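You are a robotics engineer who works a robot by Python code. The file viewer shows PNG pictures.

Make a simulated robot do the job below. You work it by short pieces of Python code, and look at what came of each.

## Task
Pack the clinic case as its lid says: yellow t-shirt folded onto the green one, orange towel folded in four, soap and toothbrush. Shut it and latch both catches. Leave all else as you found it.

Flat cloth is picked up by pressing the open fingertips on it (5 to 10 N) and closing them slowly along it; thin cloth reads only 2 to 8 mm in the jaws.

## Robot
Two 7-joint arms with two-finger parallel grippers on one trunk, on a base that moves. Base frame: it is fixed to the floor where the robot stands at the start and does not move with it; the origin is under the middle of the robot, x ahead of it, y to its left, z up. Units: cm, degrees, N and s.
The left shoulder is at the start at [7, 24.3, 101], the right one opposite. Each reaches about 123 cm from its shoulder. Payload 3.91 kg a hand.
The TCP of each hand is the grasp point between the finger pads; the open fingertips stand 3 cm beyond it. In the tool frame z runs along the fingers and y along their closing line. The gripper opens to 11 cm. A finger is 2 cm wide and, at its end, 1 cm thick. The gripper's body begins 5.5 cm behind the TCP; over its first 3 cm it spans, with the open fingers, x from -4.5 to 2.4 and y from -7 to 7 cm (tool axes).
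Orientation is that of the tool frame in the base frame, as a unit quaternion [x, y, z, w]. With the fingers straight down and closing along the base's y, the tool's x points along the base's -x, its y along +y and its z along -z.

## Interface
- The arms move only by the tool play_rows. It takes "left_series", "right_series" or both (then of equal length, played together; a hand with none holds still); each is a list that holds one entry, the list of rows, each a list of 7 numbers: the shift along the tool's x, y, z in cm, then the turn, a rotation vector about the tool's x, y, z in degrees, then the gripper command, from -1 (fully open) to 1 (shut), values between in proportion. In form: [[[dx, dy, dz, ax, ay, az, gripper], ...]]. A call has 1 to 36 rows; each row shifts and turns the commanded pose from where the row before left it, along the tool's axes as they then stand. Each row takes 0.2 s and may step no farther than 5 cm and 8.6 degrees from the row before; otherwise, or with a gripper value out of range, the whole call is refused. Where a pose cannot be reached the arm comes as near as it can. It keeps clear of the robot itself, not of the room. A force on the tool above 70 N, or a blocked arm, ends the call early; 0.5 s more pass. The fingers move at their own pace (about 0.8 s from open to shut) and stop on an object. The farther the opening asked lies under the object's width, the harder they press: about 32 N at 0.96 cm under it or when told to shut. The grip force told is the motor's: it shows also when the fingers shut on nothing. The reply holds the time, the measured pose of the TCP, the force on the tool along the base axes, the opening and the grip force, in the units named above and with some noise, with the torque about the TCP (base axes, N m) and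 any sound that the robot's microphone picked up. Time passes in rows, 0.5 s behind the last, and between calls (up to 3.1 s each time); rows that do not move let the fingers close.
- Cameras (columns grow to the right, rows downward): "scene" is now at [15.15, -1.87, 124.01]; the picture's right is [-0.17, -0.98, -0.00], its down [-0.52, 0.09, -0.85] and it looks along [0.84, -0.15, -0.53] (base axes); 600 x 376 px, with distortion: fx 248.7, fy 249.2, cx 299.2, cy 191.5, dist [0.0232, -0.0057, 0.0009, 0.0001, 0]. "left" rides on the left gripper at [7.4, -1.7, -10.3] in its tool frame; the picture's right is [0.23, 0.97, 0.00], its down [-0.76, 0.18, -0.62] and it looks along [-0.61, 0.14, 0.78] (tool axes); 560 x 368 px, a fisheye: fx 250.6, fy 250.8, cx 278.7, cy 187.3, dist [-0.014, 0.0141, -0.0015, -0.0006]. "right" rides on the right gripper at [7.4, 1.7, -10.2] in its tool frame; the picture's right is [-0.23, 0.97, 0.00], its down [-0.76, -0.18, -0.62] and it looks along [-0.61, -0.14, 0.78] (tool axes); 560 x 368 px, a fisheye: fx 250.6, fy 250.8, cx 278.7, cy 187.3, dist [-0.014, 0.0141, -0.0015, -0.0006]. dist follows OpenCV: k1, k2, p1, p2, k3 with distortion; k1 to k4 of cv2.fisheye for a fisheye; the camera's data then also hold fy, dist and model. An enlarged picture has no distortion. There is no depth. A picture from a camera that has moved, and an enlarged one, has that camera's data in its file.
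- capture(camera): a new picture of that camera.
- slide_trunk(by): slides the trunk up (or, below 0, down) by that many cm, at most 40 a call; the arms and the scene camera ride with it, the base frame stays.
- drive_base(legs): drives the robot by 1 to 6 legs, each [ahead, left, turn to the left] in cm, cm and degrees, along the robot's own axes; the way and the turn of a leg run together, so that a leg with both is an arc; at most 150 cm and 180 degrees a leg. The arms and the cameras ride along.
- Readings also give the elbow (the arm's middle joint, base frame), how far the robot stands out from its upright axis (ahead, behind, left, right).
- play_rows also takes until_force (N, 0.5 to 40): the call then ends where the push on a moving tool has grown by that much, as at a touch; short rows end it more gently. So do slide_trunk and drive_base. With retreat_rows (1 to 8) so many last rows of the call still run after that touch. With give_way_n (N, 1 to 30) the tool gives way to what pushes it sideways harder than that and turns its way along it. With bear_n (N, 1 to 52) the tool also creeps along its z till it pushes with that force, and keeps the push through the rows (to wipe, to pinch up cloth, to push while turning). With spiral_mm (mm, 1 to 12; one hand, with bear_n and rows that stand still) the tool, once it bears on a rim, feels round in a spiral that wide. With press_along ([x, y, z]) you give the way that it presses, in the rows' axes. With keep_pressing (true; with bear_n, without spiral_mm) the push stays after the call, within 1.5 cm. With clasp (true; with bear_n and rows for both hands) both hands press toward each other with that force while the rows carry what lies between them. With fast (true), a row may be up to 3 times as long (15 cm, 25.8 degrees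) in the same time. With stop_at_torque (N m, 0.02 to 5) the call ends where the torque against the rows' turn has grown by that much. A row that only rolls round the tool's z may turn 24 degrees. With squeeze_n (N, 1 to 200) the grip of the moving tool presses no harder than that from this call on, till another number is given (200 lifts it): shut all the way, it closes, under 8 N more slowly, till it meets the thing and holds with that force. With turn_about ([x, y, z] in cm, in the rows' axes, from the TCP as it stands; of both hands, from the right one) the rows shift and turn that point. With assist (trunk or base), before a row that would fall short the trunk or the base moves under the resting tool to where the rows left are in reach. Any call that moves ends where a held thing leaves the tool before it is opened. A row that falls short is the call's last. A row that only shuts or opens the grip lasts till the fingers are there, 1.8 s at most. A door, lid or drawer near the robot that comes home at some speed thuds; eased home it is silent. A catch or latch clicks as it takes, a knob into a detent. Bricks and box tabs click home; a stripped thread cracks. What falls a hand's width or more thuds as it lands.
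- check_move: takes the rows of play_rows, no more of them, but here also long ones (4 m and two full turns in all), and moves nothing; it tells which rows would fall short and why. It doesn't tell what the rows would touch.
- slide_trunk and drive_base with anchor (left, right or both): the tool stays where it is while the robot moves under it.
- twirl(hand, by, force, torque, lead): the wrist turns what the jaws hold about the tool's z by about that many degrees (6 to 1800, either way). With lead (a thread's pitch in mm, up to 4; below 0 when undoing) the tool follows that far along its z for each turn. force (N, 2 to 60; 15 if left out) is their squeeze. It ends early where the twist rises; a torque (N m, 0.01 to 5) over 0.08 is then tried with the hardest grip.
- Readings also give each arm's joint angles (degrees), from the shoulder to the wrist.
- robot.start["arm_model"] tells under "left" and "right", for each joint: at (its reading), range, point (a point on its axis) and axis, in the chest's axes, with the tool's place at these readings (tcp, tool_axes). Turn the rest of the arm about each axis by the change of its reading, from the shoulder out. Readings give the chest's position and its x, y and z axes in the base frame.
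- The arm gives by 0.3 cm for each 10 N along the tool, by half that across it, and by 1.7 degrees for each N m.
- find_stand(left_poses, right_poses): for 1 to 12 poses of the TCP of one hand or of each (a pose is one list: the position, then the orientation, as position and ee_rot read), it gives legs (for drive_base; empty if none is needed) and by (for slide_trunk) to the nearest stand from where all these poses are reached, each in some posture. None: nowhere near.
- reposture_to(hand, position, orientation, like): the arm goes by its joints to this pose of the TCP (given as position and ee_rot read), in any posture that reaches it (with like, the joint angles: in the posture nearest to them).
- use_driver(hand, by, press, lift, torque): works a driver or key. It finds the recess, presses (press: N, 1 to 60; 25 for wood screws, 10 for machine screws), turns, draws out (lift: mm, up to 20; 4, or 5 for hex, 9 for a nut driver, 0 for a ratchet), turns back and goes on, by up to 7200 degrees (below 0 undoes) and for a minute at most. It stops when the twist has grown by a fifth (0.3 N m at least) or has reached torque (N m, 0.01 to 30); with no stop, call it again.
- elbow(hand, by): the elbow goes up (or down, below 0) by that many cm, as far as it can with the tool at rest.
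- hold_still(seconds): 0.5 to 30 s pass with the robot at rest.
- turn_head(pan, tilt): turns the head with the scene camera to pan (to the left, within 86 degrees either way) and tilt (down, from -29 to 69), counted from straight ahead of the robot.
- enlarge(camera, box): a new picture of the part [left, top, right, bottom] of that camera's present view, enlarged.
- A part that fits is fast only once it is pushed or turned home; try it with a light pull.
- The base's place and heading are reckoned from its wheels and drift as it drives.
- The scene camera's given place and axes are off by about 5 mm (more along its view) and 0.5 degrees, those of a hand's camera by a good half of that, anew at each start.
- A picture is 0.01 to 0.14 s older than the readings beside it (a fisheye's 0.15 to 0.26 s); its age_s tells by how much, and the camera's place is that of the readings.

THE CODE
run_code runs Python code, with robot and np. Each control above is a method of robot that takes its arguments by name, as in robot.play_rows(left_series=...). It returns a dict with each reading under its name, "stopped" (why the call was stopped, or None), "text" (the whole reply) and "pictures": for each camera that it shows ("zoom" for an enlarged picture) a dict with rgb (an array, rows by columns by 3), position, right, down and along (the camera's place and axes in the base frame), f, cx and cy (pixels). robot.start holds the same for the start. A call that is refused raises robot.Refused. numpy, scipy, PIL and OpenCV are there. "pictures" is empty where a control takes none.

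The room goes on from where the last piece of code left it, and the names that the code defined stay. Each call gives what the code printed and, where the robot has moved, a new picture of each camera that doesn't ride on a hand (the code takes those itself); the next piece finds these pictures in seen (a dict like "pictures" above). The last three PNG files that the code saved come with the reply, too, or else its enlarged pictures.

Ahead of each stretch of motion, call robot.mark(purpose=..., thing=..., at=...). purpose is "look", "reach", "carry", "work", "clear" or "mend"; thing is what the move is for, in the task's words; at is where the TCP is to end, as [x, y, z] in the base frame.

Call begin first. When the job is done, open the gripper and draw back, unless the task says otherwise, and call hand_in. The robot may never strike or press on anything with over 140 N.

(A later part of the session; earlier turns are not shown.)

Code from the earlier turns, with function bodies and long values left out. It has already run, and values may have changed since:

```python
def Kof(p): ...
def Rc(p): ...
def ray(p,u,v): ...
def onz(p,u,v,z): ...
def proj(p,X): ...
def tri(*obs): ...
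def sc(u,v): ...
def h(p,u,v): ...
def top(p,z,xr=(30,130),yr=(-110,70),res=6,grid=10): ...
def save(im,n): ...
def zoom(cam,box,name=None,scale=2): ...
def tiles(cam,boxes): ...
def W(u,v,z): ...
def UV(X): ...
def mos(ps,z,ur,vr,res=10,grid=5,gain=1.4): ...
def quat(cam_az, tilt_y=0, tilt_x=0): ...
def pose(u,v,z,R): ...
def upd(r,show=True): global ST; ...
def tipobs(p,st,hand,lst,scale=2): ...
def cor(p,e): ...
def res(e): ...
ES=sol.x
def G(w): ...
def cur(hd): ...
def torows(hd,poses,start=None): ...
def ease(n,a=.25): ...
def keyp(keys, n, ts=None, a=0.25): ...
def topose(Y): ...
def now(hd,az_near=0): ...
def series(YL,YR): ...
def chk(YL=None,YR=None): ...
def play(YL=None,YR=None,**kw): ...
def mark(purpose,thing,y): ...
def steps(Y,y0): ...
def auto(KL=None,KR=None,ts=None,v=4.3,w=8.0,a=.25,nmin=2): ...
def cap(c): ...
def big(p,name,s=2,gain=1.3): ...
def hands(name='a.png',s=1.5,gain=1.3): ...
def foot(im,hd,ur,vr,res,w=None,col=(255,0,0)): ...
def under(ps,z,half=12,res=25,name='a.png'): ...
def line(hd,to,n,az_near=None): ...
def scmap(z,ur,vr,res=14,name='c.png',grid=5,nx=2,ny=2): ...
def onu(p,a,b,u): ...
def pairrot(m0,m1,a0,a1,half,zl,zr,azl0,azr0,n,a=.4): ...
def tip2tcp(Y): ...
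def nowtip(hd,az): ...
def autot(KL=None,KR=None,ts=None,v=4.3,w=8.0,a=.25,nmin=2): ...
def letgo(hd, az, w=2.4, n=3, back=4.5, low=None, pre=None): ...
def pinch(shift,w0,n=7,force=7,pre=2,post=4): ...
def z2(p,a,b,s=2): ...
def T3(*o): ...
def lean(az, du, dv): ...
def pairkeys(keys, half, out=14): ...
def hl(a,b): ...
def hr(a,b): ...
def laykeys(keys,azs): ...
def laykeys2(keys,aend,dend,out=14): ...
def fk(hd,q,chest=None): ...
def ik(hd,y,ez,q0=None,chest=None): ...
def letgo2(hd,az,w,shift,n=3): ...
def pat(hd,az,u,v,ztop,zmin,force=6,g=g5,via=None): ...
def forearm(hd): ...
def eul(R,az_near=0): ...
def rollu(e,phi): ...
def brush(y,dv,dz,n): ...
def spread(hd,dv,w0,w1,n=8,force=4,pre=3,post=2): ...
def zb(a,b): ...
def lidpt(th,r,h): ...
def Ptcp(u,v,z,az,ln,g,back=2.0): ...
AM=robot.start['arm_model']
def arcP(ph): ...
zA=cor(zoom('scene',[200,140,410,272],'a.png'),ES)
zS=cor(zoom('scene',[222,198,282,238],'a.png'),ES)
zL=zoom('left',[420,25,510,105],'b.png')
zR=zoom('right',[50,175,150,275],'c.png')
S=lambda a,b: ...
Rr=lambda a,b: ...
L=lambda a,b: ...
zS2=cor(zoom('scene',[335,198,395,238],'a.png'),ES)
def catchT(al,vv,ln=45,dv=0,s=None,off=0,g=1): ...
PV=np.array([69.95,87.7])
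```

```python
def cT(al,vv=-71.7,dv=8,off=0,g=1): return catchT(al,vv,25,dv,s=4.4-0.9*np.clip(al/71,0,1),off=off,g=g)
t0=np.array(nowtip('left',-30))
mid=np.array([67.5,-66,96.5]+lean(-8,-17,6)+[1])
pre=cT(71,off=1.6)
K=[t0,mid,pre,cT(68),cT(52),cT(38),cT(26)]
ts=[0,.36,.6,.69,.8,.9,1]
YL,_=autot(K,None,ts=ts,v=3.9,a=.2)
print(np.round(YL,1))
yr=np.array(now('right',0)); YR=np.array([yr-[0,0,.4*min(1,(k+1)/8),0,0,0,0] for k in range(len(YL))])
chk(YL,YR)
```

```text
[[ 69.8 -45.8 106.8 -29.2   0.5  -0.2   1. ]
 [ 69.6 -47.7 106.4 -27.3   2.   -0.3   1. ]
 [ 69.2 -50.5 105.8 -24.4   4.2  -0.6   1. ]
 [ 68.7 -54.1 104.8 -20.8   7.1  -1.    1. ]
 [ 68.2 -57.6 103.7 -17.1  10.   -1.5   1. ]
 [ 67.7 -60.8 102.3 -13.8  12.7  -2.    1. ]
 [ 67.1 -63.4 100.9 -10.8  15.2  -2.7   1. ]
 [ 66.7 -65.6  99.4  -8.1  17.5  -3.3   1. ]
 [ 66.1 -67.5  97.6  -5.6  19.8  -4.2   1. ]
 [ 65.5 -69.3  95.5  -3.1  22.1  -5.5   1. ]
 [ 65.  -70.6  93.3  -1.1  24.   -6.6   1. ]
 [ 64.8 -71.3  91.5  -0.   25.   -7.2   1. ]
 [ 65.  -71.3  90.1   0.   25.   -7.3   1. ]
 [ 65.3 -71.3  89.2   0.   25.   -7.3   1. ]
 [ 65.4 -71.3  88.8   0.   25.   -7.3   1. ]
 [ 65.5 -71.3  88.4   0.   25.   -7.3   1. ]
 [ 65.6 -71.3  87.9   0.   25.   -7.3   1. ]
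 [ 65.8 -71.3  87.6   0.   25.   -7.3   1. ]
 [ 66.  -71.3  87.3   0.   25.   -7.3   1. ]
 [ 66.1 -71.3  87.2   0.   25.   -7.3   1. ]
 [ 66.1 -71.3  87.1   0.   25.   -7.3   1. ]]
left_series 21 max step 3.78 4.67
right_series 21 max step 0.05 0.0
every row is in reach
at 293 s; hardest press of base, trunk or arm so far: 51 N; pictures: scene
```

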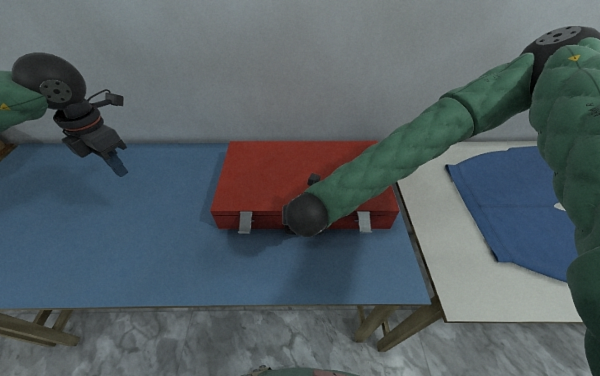

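```python
mark('work','left catch of the clinic case',tip2tcp([cT(0)])[0])
r=play(YL,YR)
HP=hands('h.png')
zA=cor(zoom('scene',[200,140,410,272],'a.png'),ES)
zR=zoom('right',[50,165,160,275],'c.png')
```

```text
left_series 21 max step 3.78 4.67
right_series 21 max step 0.05 0.0
t 297.6 stopped: None
  left uvz [ 66.14 -71.35  87.14] F [-0.28  0.1   0.5 ] w 0.0 gf 24.9 q [59.6, 56.5, -90.1, 139.8, -145.2, 77.4, 85.7] elb [ 49.14 -20.05 109.5 ]
  right uvz [ 67.98 -88.49  89.54] F [0.33 1.26 9.7 ] w 7.99 gf 26.2 q [93.7, 24.4, -123.4, 134.8, -143.9, 82.8, 123.5] elb [  71.44 -131.04  127.4 ]
   left joints allow a turn about the tool's z of: [290.0, -140.0] | right joints allow a turn about the tool's z of: [90.0, -320.0] | robot x, y, heading: [41.58, -77.88, 19.7] | hardest press of base, trunk or arm so far: 51 N | stops so far: 1
at 298 s; hardest press of base, trunk or arm so far: 51 N; pictures: scene, h.png, a.png, c.png
```

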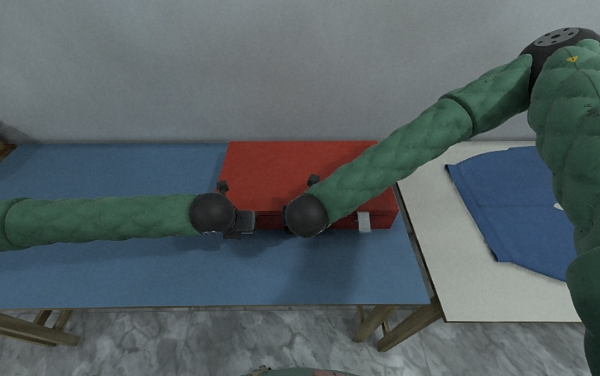

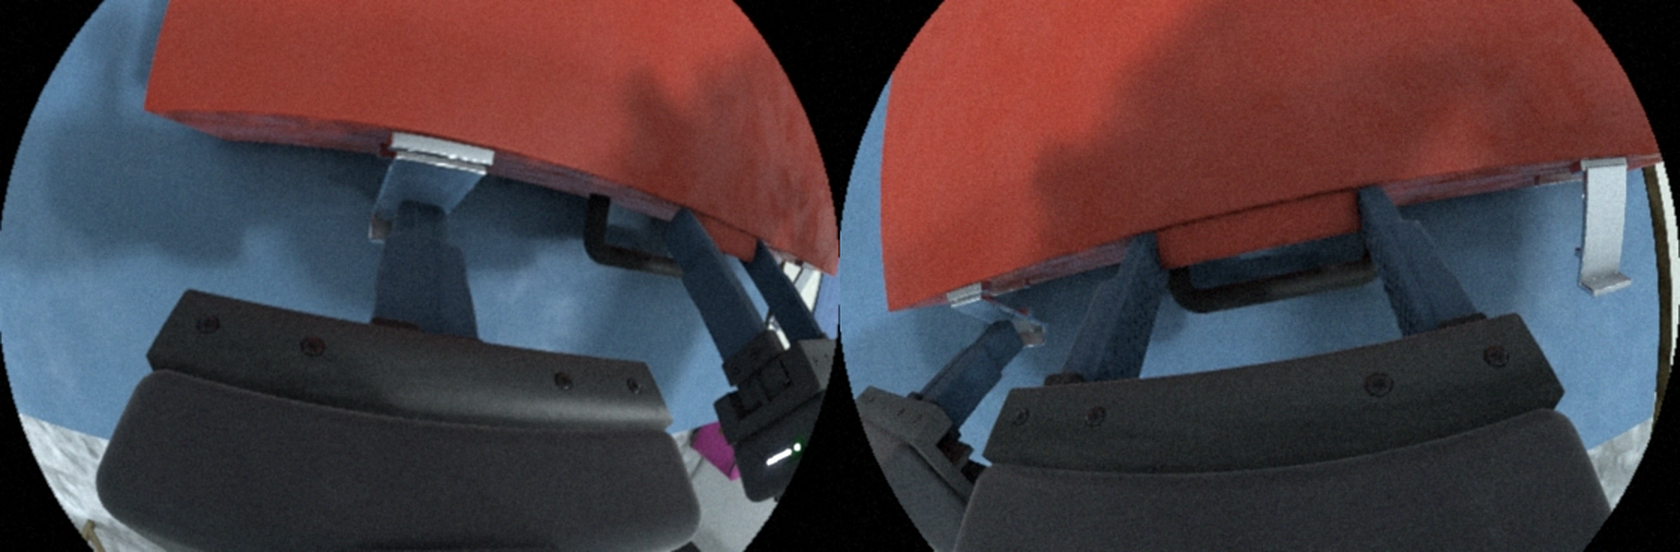

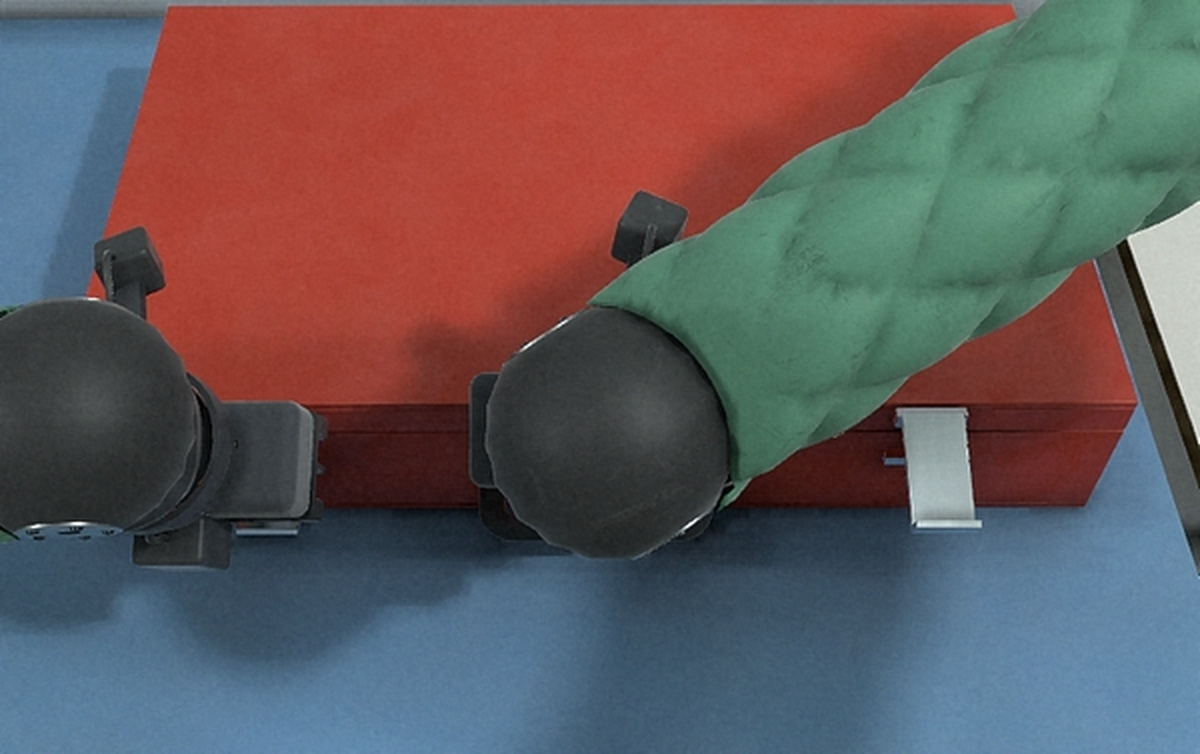

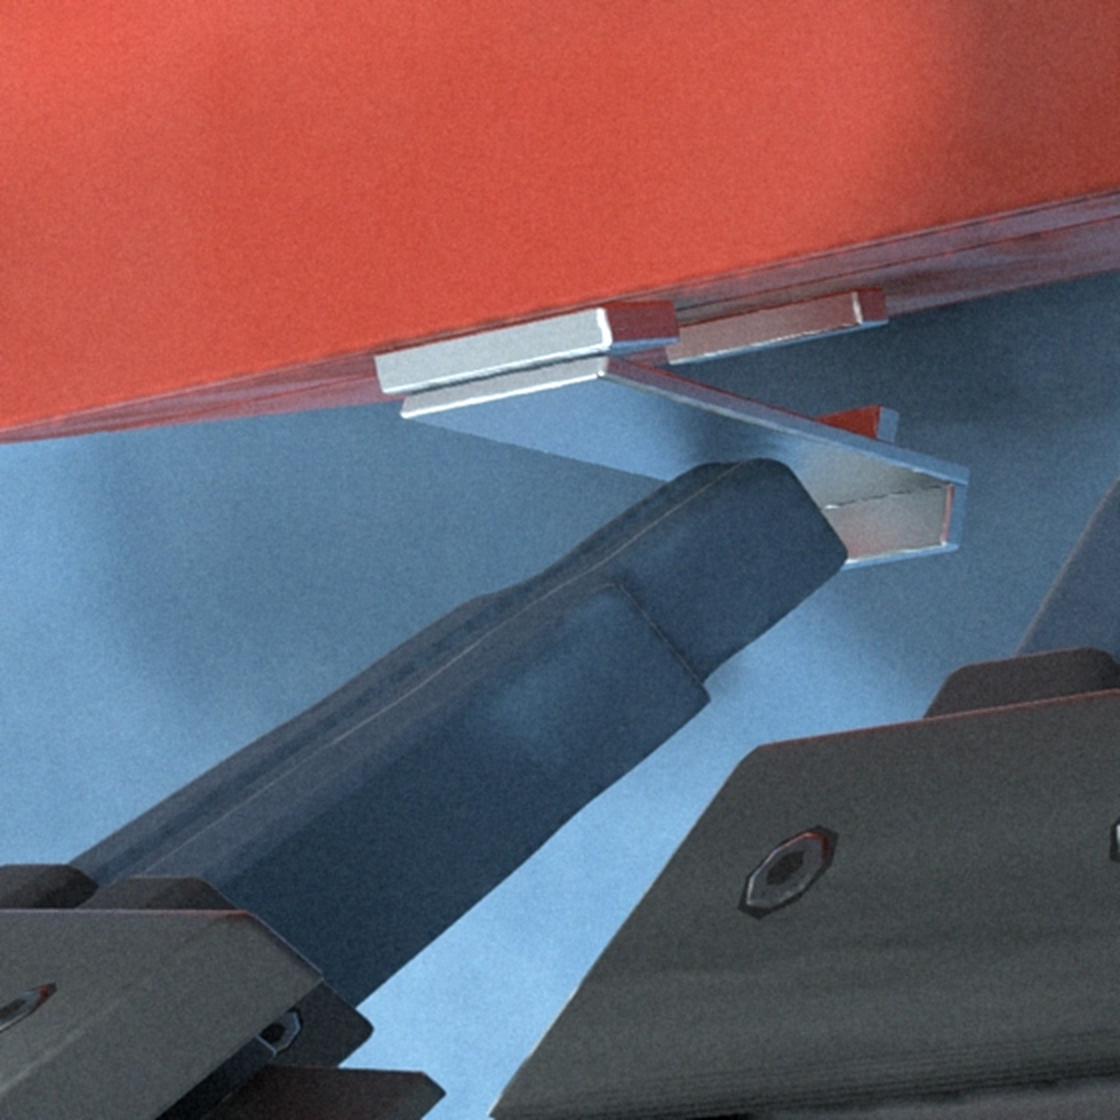

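```python
T=[cT(a) for a in (20,14,9,5,2,0)]+[cT(0,off=-o) for o in (.2,.4,.6,.8,1.0)]
YL=tip2tcp(T); print(np.round(np.array(T)[:,:3],2))
r=play(YL,None,until_force=25)
print(r['text'])
print(np.round(nowtip('left',0),2))
HP=hands('h.png')
zR=zoom('right',[50,165,160,275],'c.png')
```

```text
[[ 67.63 -71.7   84.13]
 [ 67.93 -71.7   83.85]
 [ 68.21 -71.7   83.64]
 [ 68.46 -71.7   83.48]
 [ 68.66 -71.7   83.37]
 [ 68.79 -71.7   83.3 ]
 [ 68.99 -71.7   83.3 ]
 [ 69.19 -71.7   83.3 ]
 [ 69.39 -71.7   83.3 ]
 [ 69.59 -71.7   83.3 ]
 [ 69.79 -71.7   83.3 ]]
left_series 11 max step 0.41 0.45
t 300.1 stopped: None
  left uvz [ 68.01 -71.28  86.02] F [-15.68   0.61   0.8 ] w 0.0 gf 24.7 q [60.2, 56.0, -90.4, 137.0, -143.8, 75.2, 85.0] elb [ 49.58 -20.31 109.6 ]
  right uvz [ 68.49 -88.41  89.49] F [12.34  2.57  9.1 ] w 7.99 gf 25.7 q [93.6, 24.2, -123.3, 134.3, -143.9, 83.3, 123.9] elb [  71.47 -130.94  127.3 ]
   left joints allow a turn about the tool's z of: [290.0, -140.0] | robot x, y, heading: [41.59, -77.87, 19.7] | hardest press of base, trunk or arm so far: 51 N | stops so far: 1
time_s: 300.1
left_position: [87.73, -44.83, 86.02]
left_ee_rot: [0.964, 0.152, 0.217, 0.028]
left_ft_force: [-15.0, -4.6, 0.8]
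left_torque: [-0.13, 0.28, -0.05]
left_gripper_width: 0.0
left_gripper_force: 24.7
left_joint angles: [60.2, 56.0, -90.4, 137.0, -143.8, 75.2, 85.0]
left_elbow: [53.5, -2.8, 109.6]
right_position: [93.84, -60.84, 89.49]
right_ee_rot: [0.939, 0.153, 0.303, -0.051]
right_ft_force: [10.8, 6.5, 9.1]
right_torque: [-0.35, -0.53, -0.83]
right_gripper_width: 7.99
right_gripper_force: 25.7
right_joint angles: [93.6, 24.2, -123.3, 134.3, -143.9, 83.3, 123.9]
right_elbow: [110.7, -100.0, 127.3]
left joints allow a turn about the tool's z of: [290.0, -140.0]
trunk travel left (down, up): [-70.7, 23.3]
robot x, y, heading: [41.59, -77.87, 19.7]
stands out: [67.0, 27.0, 75.0, 52.0]
chest position: [42.73, -77.39, 126.07]
chest axes: [[0.9432, 0.332, -0.0077], [-0.332, 0.9433, -0.002], [0.0066, 0.0045, 1.0]]
head pan, tilt: [0.0, 49.9]
hardest press of base, trunk or arm so far: 51 N
stops so far: 1
[ 69.23 -71.67  83.31   0.26  24.19  -7.55   1.  ]
at 300 s; hardest press of base, trunk or arm so far: 51 N; pictures: scene, h.png, c.png
```

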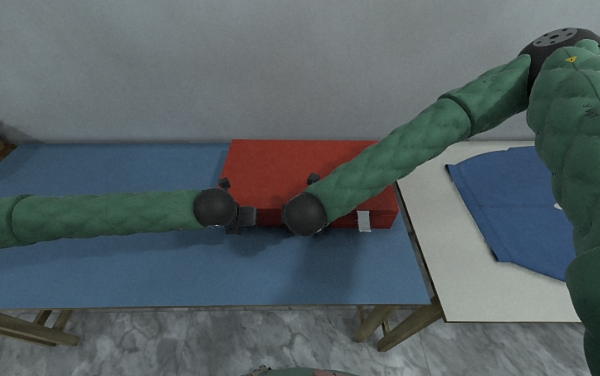

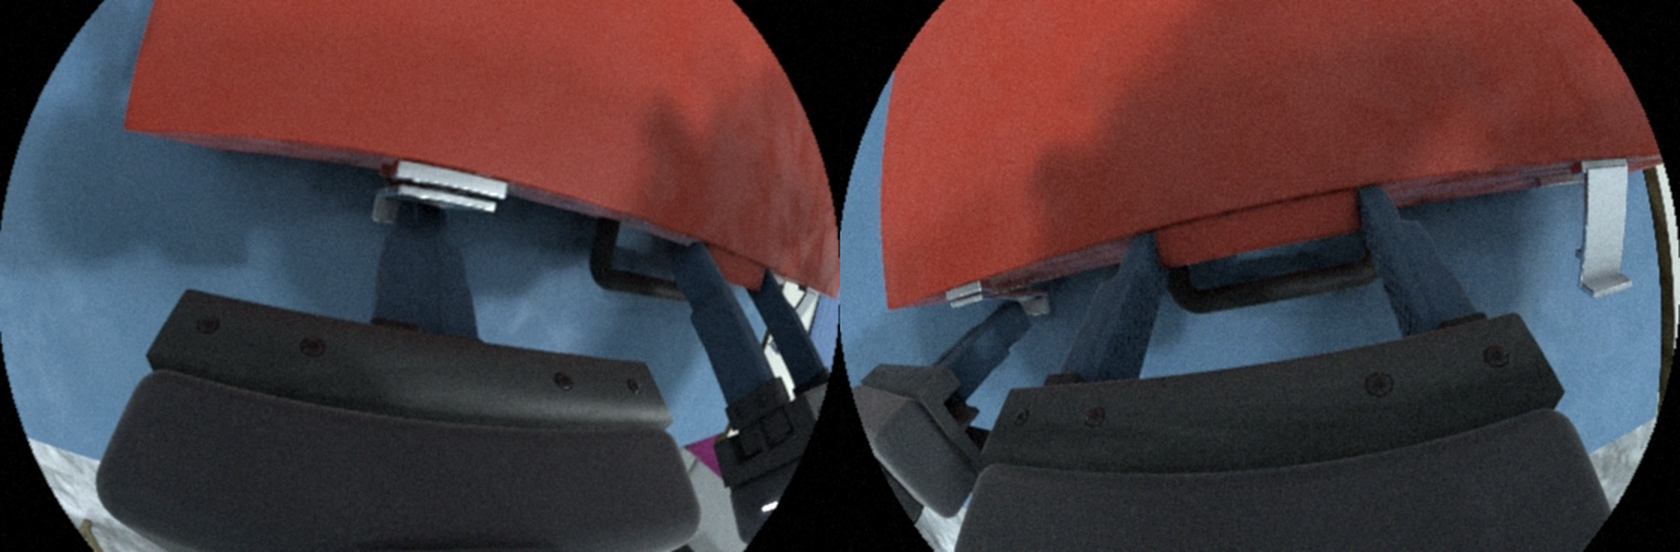

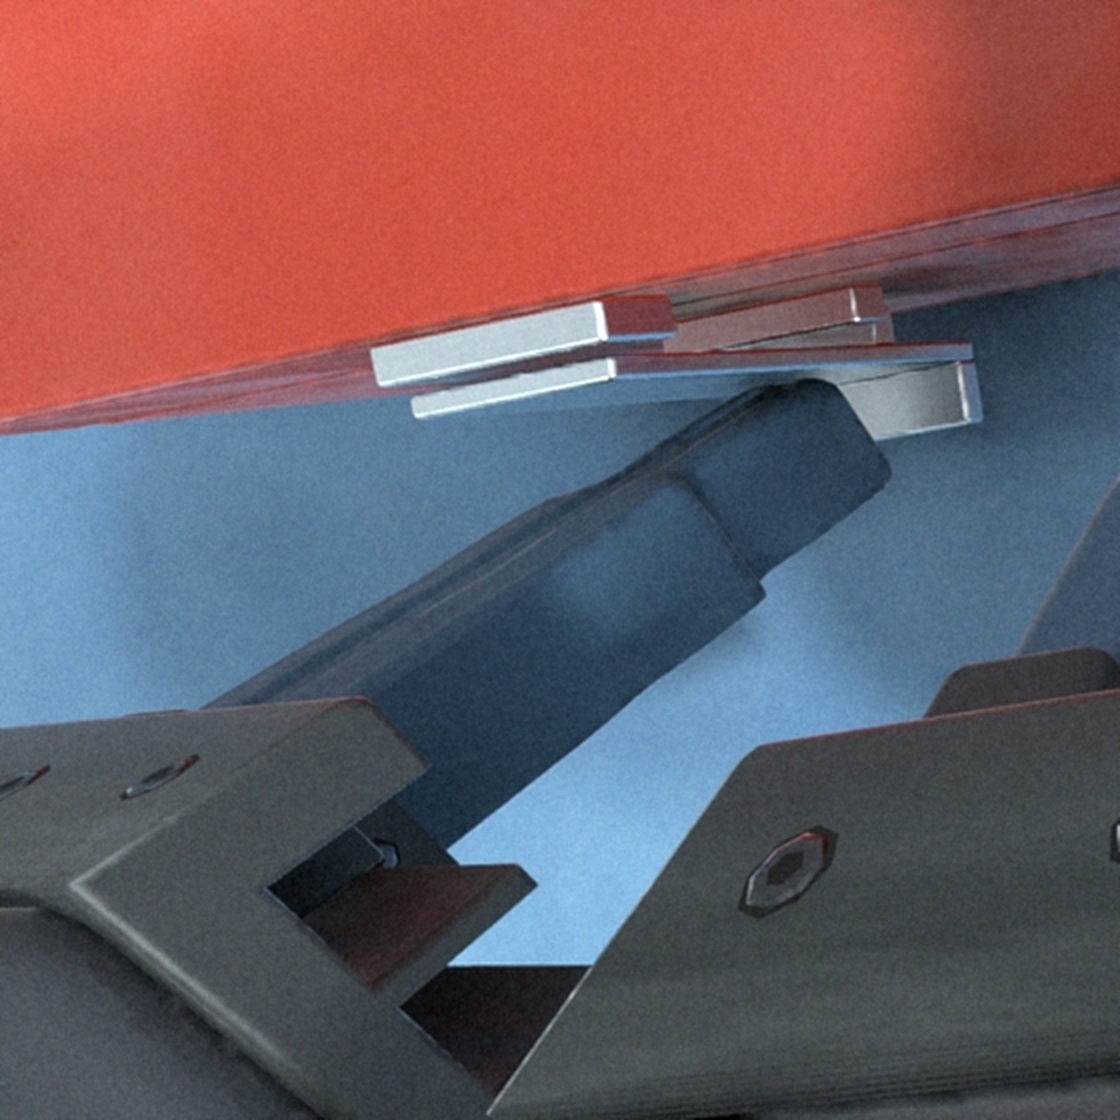

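```python
def onv(p,a,b,v):
    o,d=ray(p,a,b); ev=W(0,1,0)-W(0,0,0); t=(v-o@ev)/(d@ev); return UV(o+t*d)
Rr=lambda a,b:z2(zR,a,b)
for nm,px in dict(blk_top_in=(598,302),blk_top_out=(604,340),blk_bot_out=(676,337),blk_bot_in=(668,296),root_in=(610,359),root_out=(612,379),end_in=(972,343),end_out=(972,360),keep_top_out=(857,320),keep_top_in=(852,290),keep_bot_out=(883,318),keep_bot_in=(878,286),hook=(888,318),hook2=(872,325)).items():
    print(nm,np.round(onv(*Rr(*px),-73.3),2))
zR=zoom('right',[95,185,145,215],'c.png')
zL=zoom('left',[230,90,350,170],'b.png')
zA=cor(zoom('scene',[200,130,410,262],'a.png'),ES)
```

```text
blk_top_in [ 70.82 -73.3   88.12]
blk_top_out [ 70.34 -73.3   88.16]
blk_bot_out [ 70.29 -73.3   87.24]
blk_bot_in [ 70.85 -73.3   87.22]
root_in [ 70.09 -73.3   88.14]
root_out [ 69.83 -73.3   88.17]
end_in [ 69.73 -73.3   82.19]
end_out [ 69.44 -73.3   82.27]
keep_top_out [ 70.3  -73.3   84.38]
keep_top_in [ 70.78 -73.3   84.35]
keep_bot_out [ 70.3 -73.3  83.9]
keep_bot_in [ 70.82 -73.3   83.86]
hook [ 70.29 -73.3   83.8 ]
hook2 [ 70.2  -73.3   84.13]
at 300 s; hardest press of base, trunk or arm so far: 51 N; pictures: c.png, b.png, a.png
```

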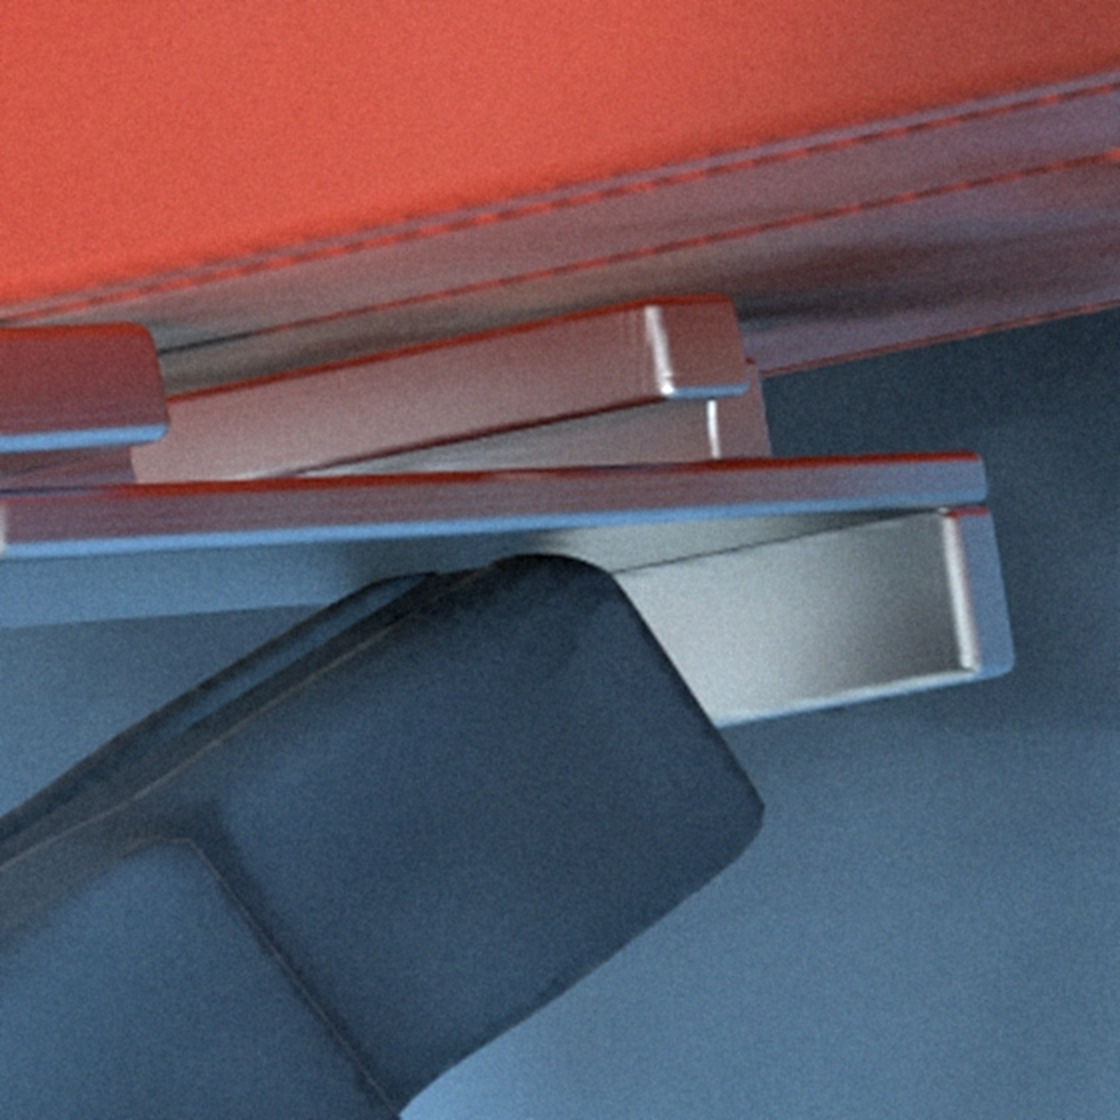

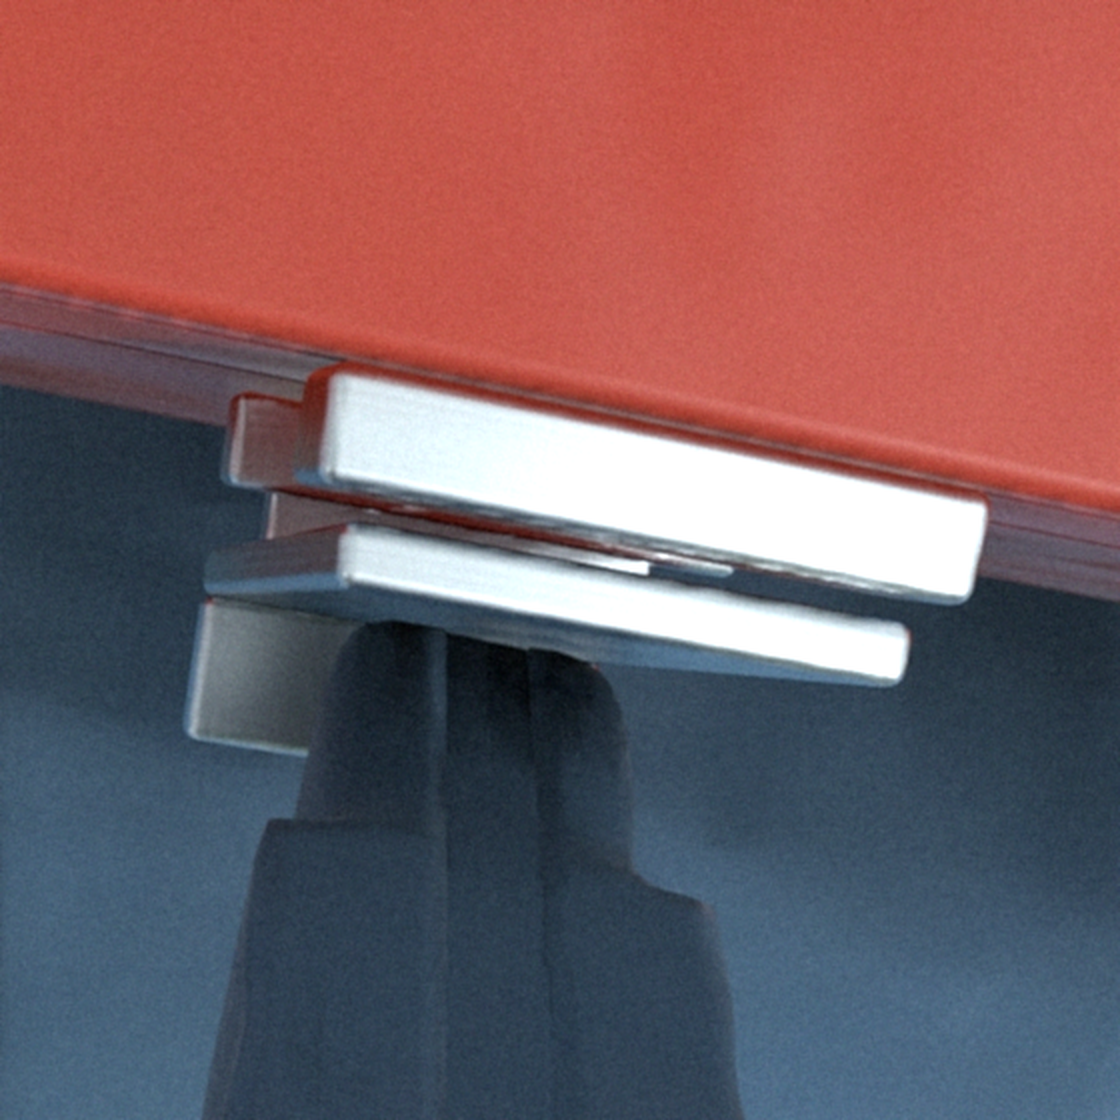

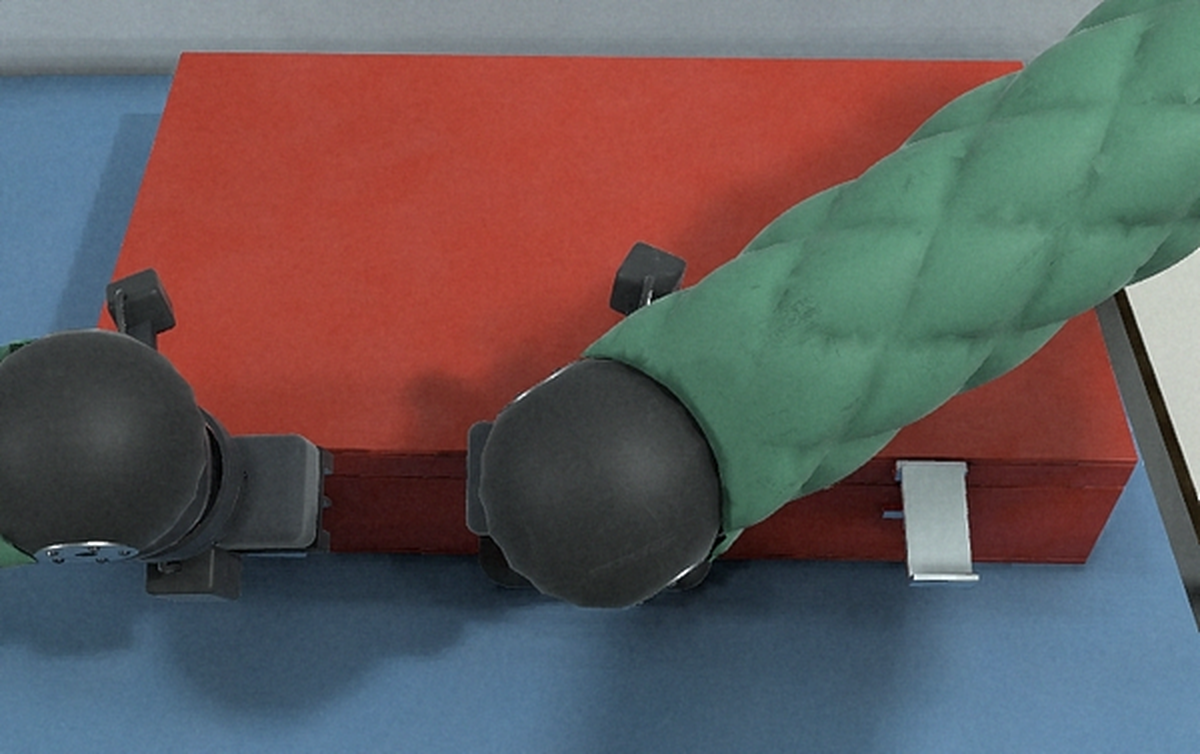

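```python
R=cur('left')[1]
def stepsrow(hd,duvz,g):
    R=cur(hd)[1]; d=R.inv().apply(W(*duvz)-W(0,0,0)); return [float(x) for x in d]+[0,0,0,g]
D=[(0,0,-.25),(0,0,-.25),(.03,0,-.2),(.07,0,-.2),(.1,0,-.15),(.12,0,-.15),(.14,0,-.1),(.14,0,-.1)]
r=upd(robot.play_rows(left_series=[[stepsrow('left',d,1) for d in D]],until_force=32))
print(np.round(nowtip('left',0),2))
zR=zoom('right',[95,185,145,215],'c.png')
for nm,px in dict().items(): pass
zA=cor(zoom('scene',[200,130,410,262],'a.png'),ES)
```

```text
t 302.0 stopped: None
  left uvz [ 68.51 -71.3   84.67] F [-18.3    0.68   2.9 ] w 0.0 gf 25.3 q [59.2, 55.6, -90.5, 135.6, -144.6, 74.2, 84.5] elb [ 49.48 -20.59 108.9 ]
  right uvz [ 68.58 -88.42  89.45] F [16.89  2.57  7.2 ] w 7.99 gf 26.1 q [93.6, 24.3, -123.3, 134.2, -144.1, 83.3, 123.9] elb [  71.47 -130.94  127.3 ]
   left joints allow a turn about the tool's z of: [290.0, -140.0] | robot x, y, heading: [41.58, -77.87, 19.7] | heard: click | hardest press of base, trunk or arm so far: 51 N | stops so far: 1
[ 69.73 -71.69  81.95   0.25  24.08  -7.53   1.  ]
at 302 s; hardest press of base, trunk or arm so far: 51 N; pictures: scene, c.png, a.png
```

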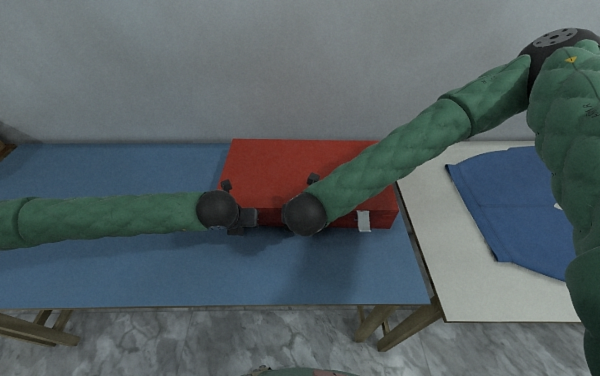

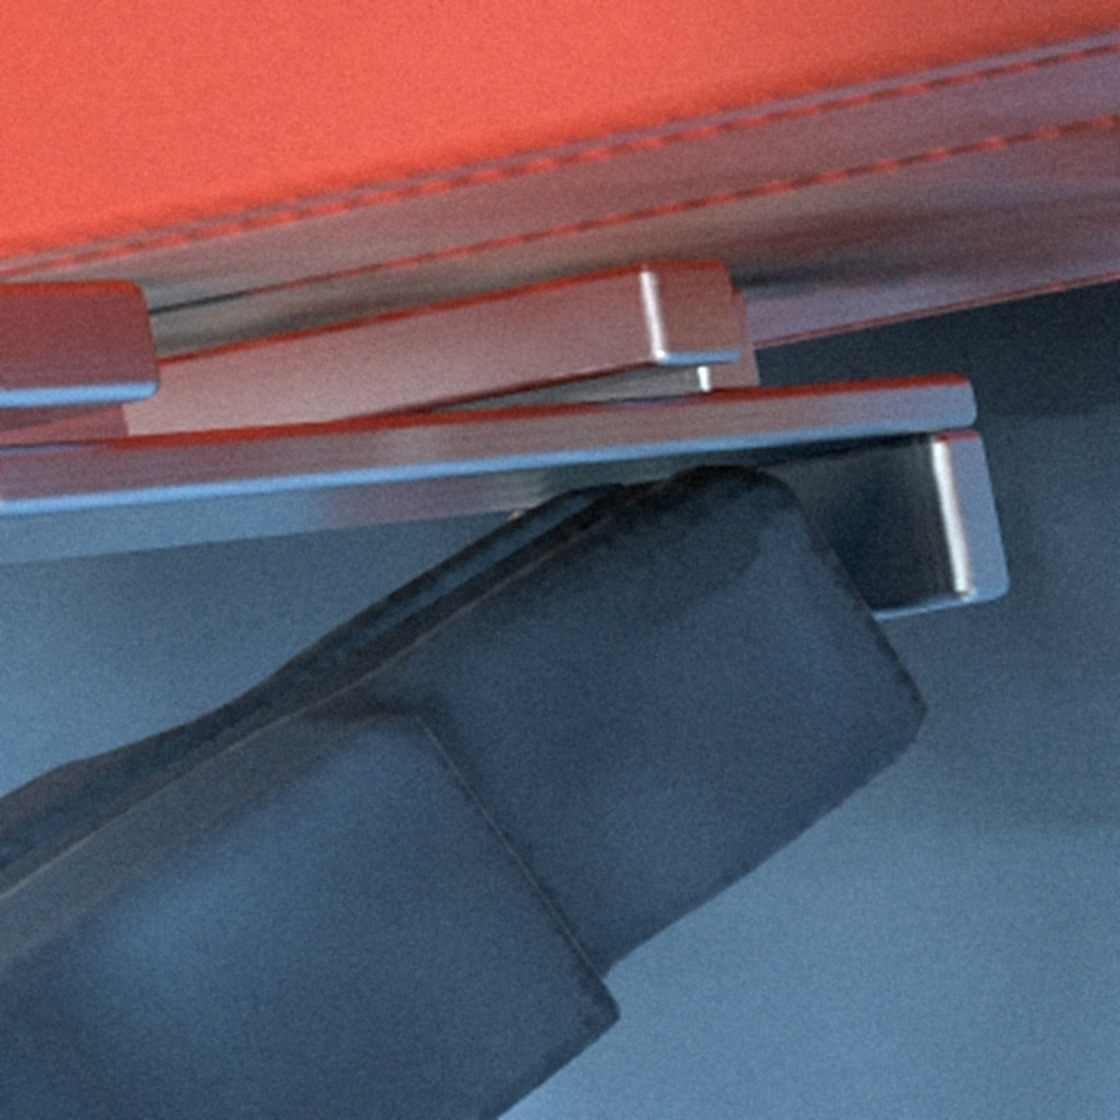

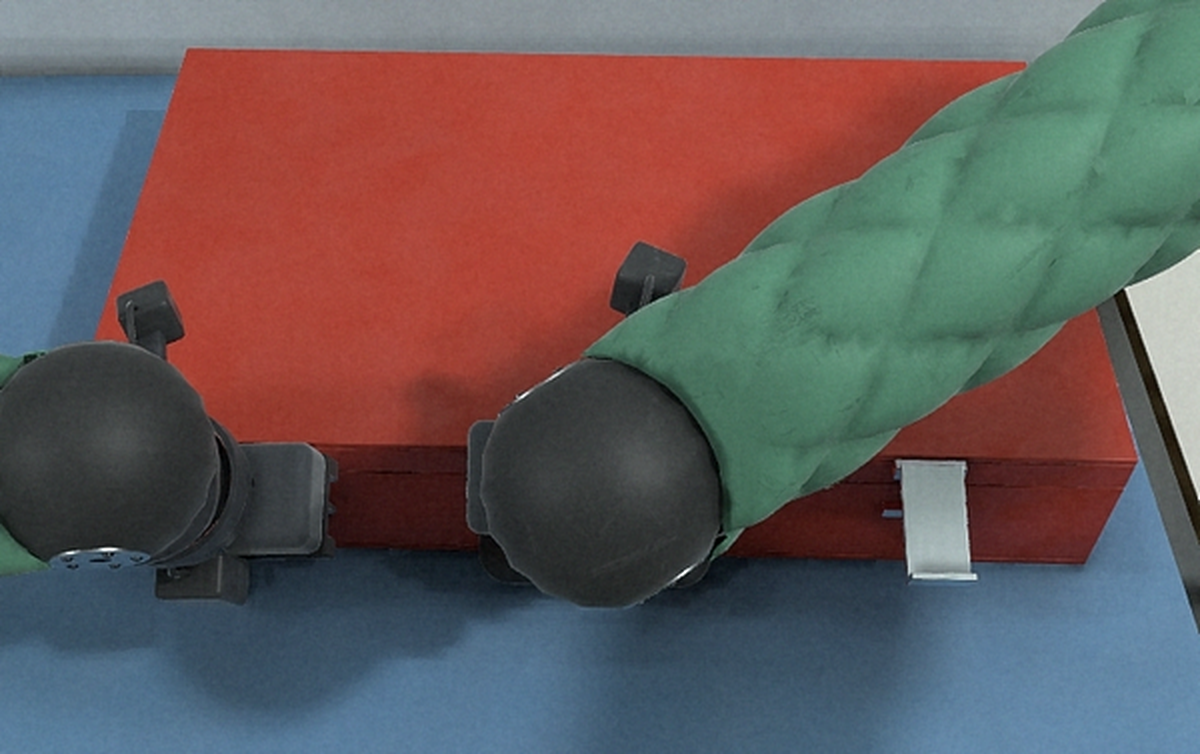

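```python
tl=np.array(nowtip('left',0)); tr=np.array(nowtip('right',0))
def k(u,v,z,az,du,dv,g): return np.array([u,v,z]+lean(az,du,dv)+[g],float)
KL=[tl,k(67.3,-71.7,83.3,0,-24,8,1),k(67.0,-72,90,-3,-20,8,1),k(72.5,-76.5,94.5,-10,-14,8,1),k(81.5,-87,94,-20,-7,6,1),k(85.5,-92.5,89.2,-25,-4,4,1)]
preR=cT(71,-105.3,-6,off=2.0)
KR=[tr,tr,tr,k(68,-90.5,91.5,0,-31,-2,1),k(66.2,-100.5,91.8,0,-26,-5,1),preR]
YL,YR=autot(KL,KR,ts=[0,.15,.32,.52,.76,1],v=3.6,a=.2)
n=len(YL); print(n)
for i in range(n):
    YR[i,6]=1 if i<2 else G(10)
i0=np.argmax(YR[:,2]>YR[0,2]+3.5)
YR[i0:,6]=np.minimum(1,G(10)+.45*np.arange(1,n-i0+1))
print(np.round(np.hstack([YL,YR]),1))
chk(YL,YR)
q,e,err=ik('left',YL[-1],118); print(np.round(q),e)
q,e,err=ik('right',tip2tcp([cT(0,-105.3,-6)])[0],122); print(np.round(q),e)
q,e,err=ik('right',YR[-1],125); print(np.round(q),e)
```

```text
23
[[  68.3  -71.3   84.7    0.2   24.1   -7.5    1.    68.6  -88.4   89.4   -1.    35.9    0.2    1. ]
 [  67.8  -71.3   84.7    0.2   24.1   -7.5    1.    68.6  -88.4   89.4   -1.    35.9    0.2    1. ]
 [  67.1  -71.3   85.     0.2   24.1   -7.5    1.    68.6  -88.4   89.4   -1.    35.9    0.2   -0.8]
 [  66.4  -71.3   85.4    0.1   24.    -7.4    1.    68.6  -88.4   89.4   -1.    35.9    0.2   -0.8]
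 [  66.1  -71.3   86.2   -0.    24.    -7.3    1.    68.6  -88.4   89.4   -1.    35.9    0.2   -0.8]
 [  66.   -71.4   88.    -0.7   23.2   -7.1    1.    68.6  -88.4   89.4   -1.    35.9    0.2   -0.8]
 [  65.9  -71.5   90.6   -1.7   21.8   -6.8    1.    68.6  -88.4   89.4   -1.    35.9    0.2   -0.8]
 [  66.   -71.6   92.7   -2.9   20.4   -6.5    1.    68.6  -88.4   89.4   -1.    35.9    0.2   -0.8]
 [  66.6  -72.1   94.3   -4.4   19.1   -6.2    1.    68.3  -88.6   90.1   -0.8   35.4    0.4   -0.8]
 [  68.1  -73.2   95.9   -6.2   17.8   -5.9    1.    67.7  -89.1   91.7   -0.5   34.     0.8   -0.8]
 [  70.1  -74.7   97.    -8.2   16.3   -5.6    1.    67.   -89.8   93.4   -0.1   32.3    1.3   -0.4]
 [  72.   -76.3   97.4  -10.2   14.9   -5.2    1.    66.4  -90.7   94.1    0.    30.9    1.8    0.1]
 [  74.   -78.3   97.4  -12.5   13.4   -4.8    1.    66.   -92.4   94.2    0.    29.6    2.4    0.5]
 [  76.3  -80.9   97.3  -14.9   11.9   -4.3    1.    65.6  -94.9   94.4    0.    28.2    3.1    1. ]
 [  78.6  -83.5   97.2  -17.2   10.4   -3.8    1.    65.2  -97.6   94.4    0.    27.1    3.8    1. ]
 [  80.5  -85.9   97.   -19.3    9.1   -3.4    1.    65.   -99.9   94.5    0.    26.2    4.3    1. ]
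 [  81.8  -87.5   96.8  -20.8    8.1   -3.     1.    64.8 -101.5   94.4    0.    25.8    4.7    1. ]
 [  83.   -89.    96.1  -22.1    7.2   -2.7    1.    64.7 -102.8   94.1    0.    25.5    5.     1. ]
 [  84.   -90.3   95.1  -23.3    6.4   -2.4    1.    64.7 -104.    93.4    0.    25.2    5.2    1. ]
 [  84.6  -91.3   94.   -24.1    5.9   -2.2    1.    64.6 -104.8   92.7    0.    25.1    5.3    1. ]
 [  85.   -91.8   93.1  -24.6    5.6   -2.1    1.    64.6 -105.2   92.1    0.    25.     5.4    1. ]
 [  85.2  -92.2   92.5  -24.9    5.4   -2.     1.    64.6 -105.5   91.7    0.    25.     5.4    1. ]
 [  85.3  -92.3   92.2  -25.     5.3   -1.9    1.    64.6 -105.6   91.5    0.    25.     5.4    1. ]]
left_series 23 max step 3.47 2.83
right_series 23 max step 2.75 1.85
every row is in reach
[  81.   25.  -96.  103. -103.   78.   54.] [ 70.81 -43.17 118.  ]
[  86.   55. -120.  137. -145.   66.   97.] [  54.61 -153.49  122.  ]
[  91.   57. -120.  143. -141.   69.   98.] [  53.45 -154.58  125.  ]
at 302 s; hardest press of base, trunk or arm so far: 51 N; pictures: scene
```

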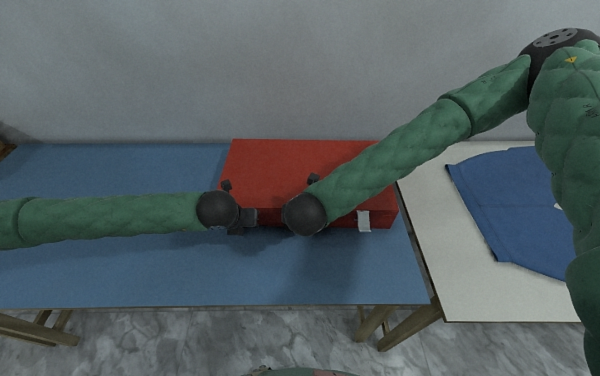

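```python
def cR(al,vv=-105.3,off=0,s=None): return catchT(al,vv,21,-5,s=(4.4-0.9*np.clip(al/71,0,1)) if s is None else s,off=off)
KL=[tl,k(67.3,-71.7,83.3,0,-24,8,1),k(67.2,-71.8,90,-3,-20,8,1),k(73,-74.8,94,-10,-13,8,1),k(82,-86,93.5,-20,-7,6,1),k(85.5,-92.5,89.0,-25,-4,4,1)]
preR=cR(71,off=2.2); preR[0]+=.6; preR[2]+=.3
KR=[tr,tr,tr,k(68.8,-90.5,91.5,0,-29,-2,1),k(67.6,-100.5,91.8,0,-22,-4,1),preR]
YL,YR=autot(KL,KR,ts=[0,.15,.32,.52,.76,1],v=3.9,a=.2)
n=len(YL)
for i in range(n): YR[i,6]=1 if i<2 else G(10)
i0=np.argmax(YR[:,2]>YR[0,2]+3.5)
YR[i0:,6]=np.minimum(1,G(10)+.45*np.arange(1,n-i0+1))
c=chk(YL,YR)
if 'every row is in reach' in c['text']:
    mark('reach','right catch of the clinic case (left hand steadies the lid)',YR[-1])
    r=play(YL,YR,squeeze_n=200)
    HP=hands('h.png')
    zA=cor(zoom('scene',[200,130,410,262],'a.png'),ES)
    print(np.round(nowtip('left',-25),2),np.round(nowtip('right',0),2))
```

```text
left_series 22 max step 3.88 2.79
right_series 22 max step 2.82 2.5
every row is in reach
left_series 22 max step 3.88 2.79
right_series 22 max step 2.82 2.5
t 307.5 stopped: None
  left uvz [ 85.89 -92.27  92.1 ] F [-0.09  0.35  0.  ] w 0.0 gf 25.1 q [74.9, 25.9, -87.5, 104.1, -108.5, 84.4, 53.2] elb [ 69.26 -42.77 113.3 ]
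  right uvz [  65.23 -105.52   91.8 ] F [0.32 0.31 0.1 ] w 0.0 gf 25.4 q [98.3, 53.2, -125.1, 142.7, -133.2, 66.8, 98.9] elb [  55.68 -153.07  129.1 ]
   left joints allow a turn about the tool's z of: [220.0, -140.0] | right joints allow a turn about the tool's z of: [80.0, -280.0] | robot x, y, heading: [41.58, -77.88, 19.7] | hardest press of base, trunk or arm so far: 51 N | stops so far: 1
[ 86.14 -92.46  89.12 -24.83   5.93  -1.44   1.  ] [  66.26 -105.28   88.99    0.67   20.29    4.31    1.  ]
at 308 s; hardest press of base, trunk or arm so far: 51 N; pictures: scene, h.png, a.png
```

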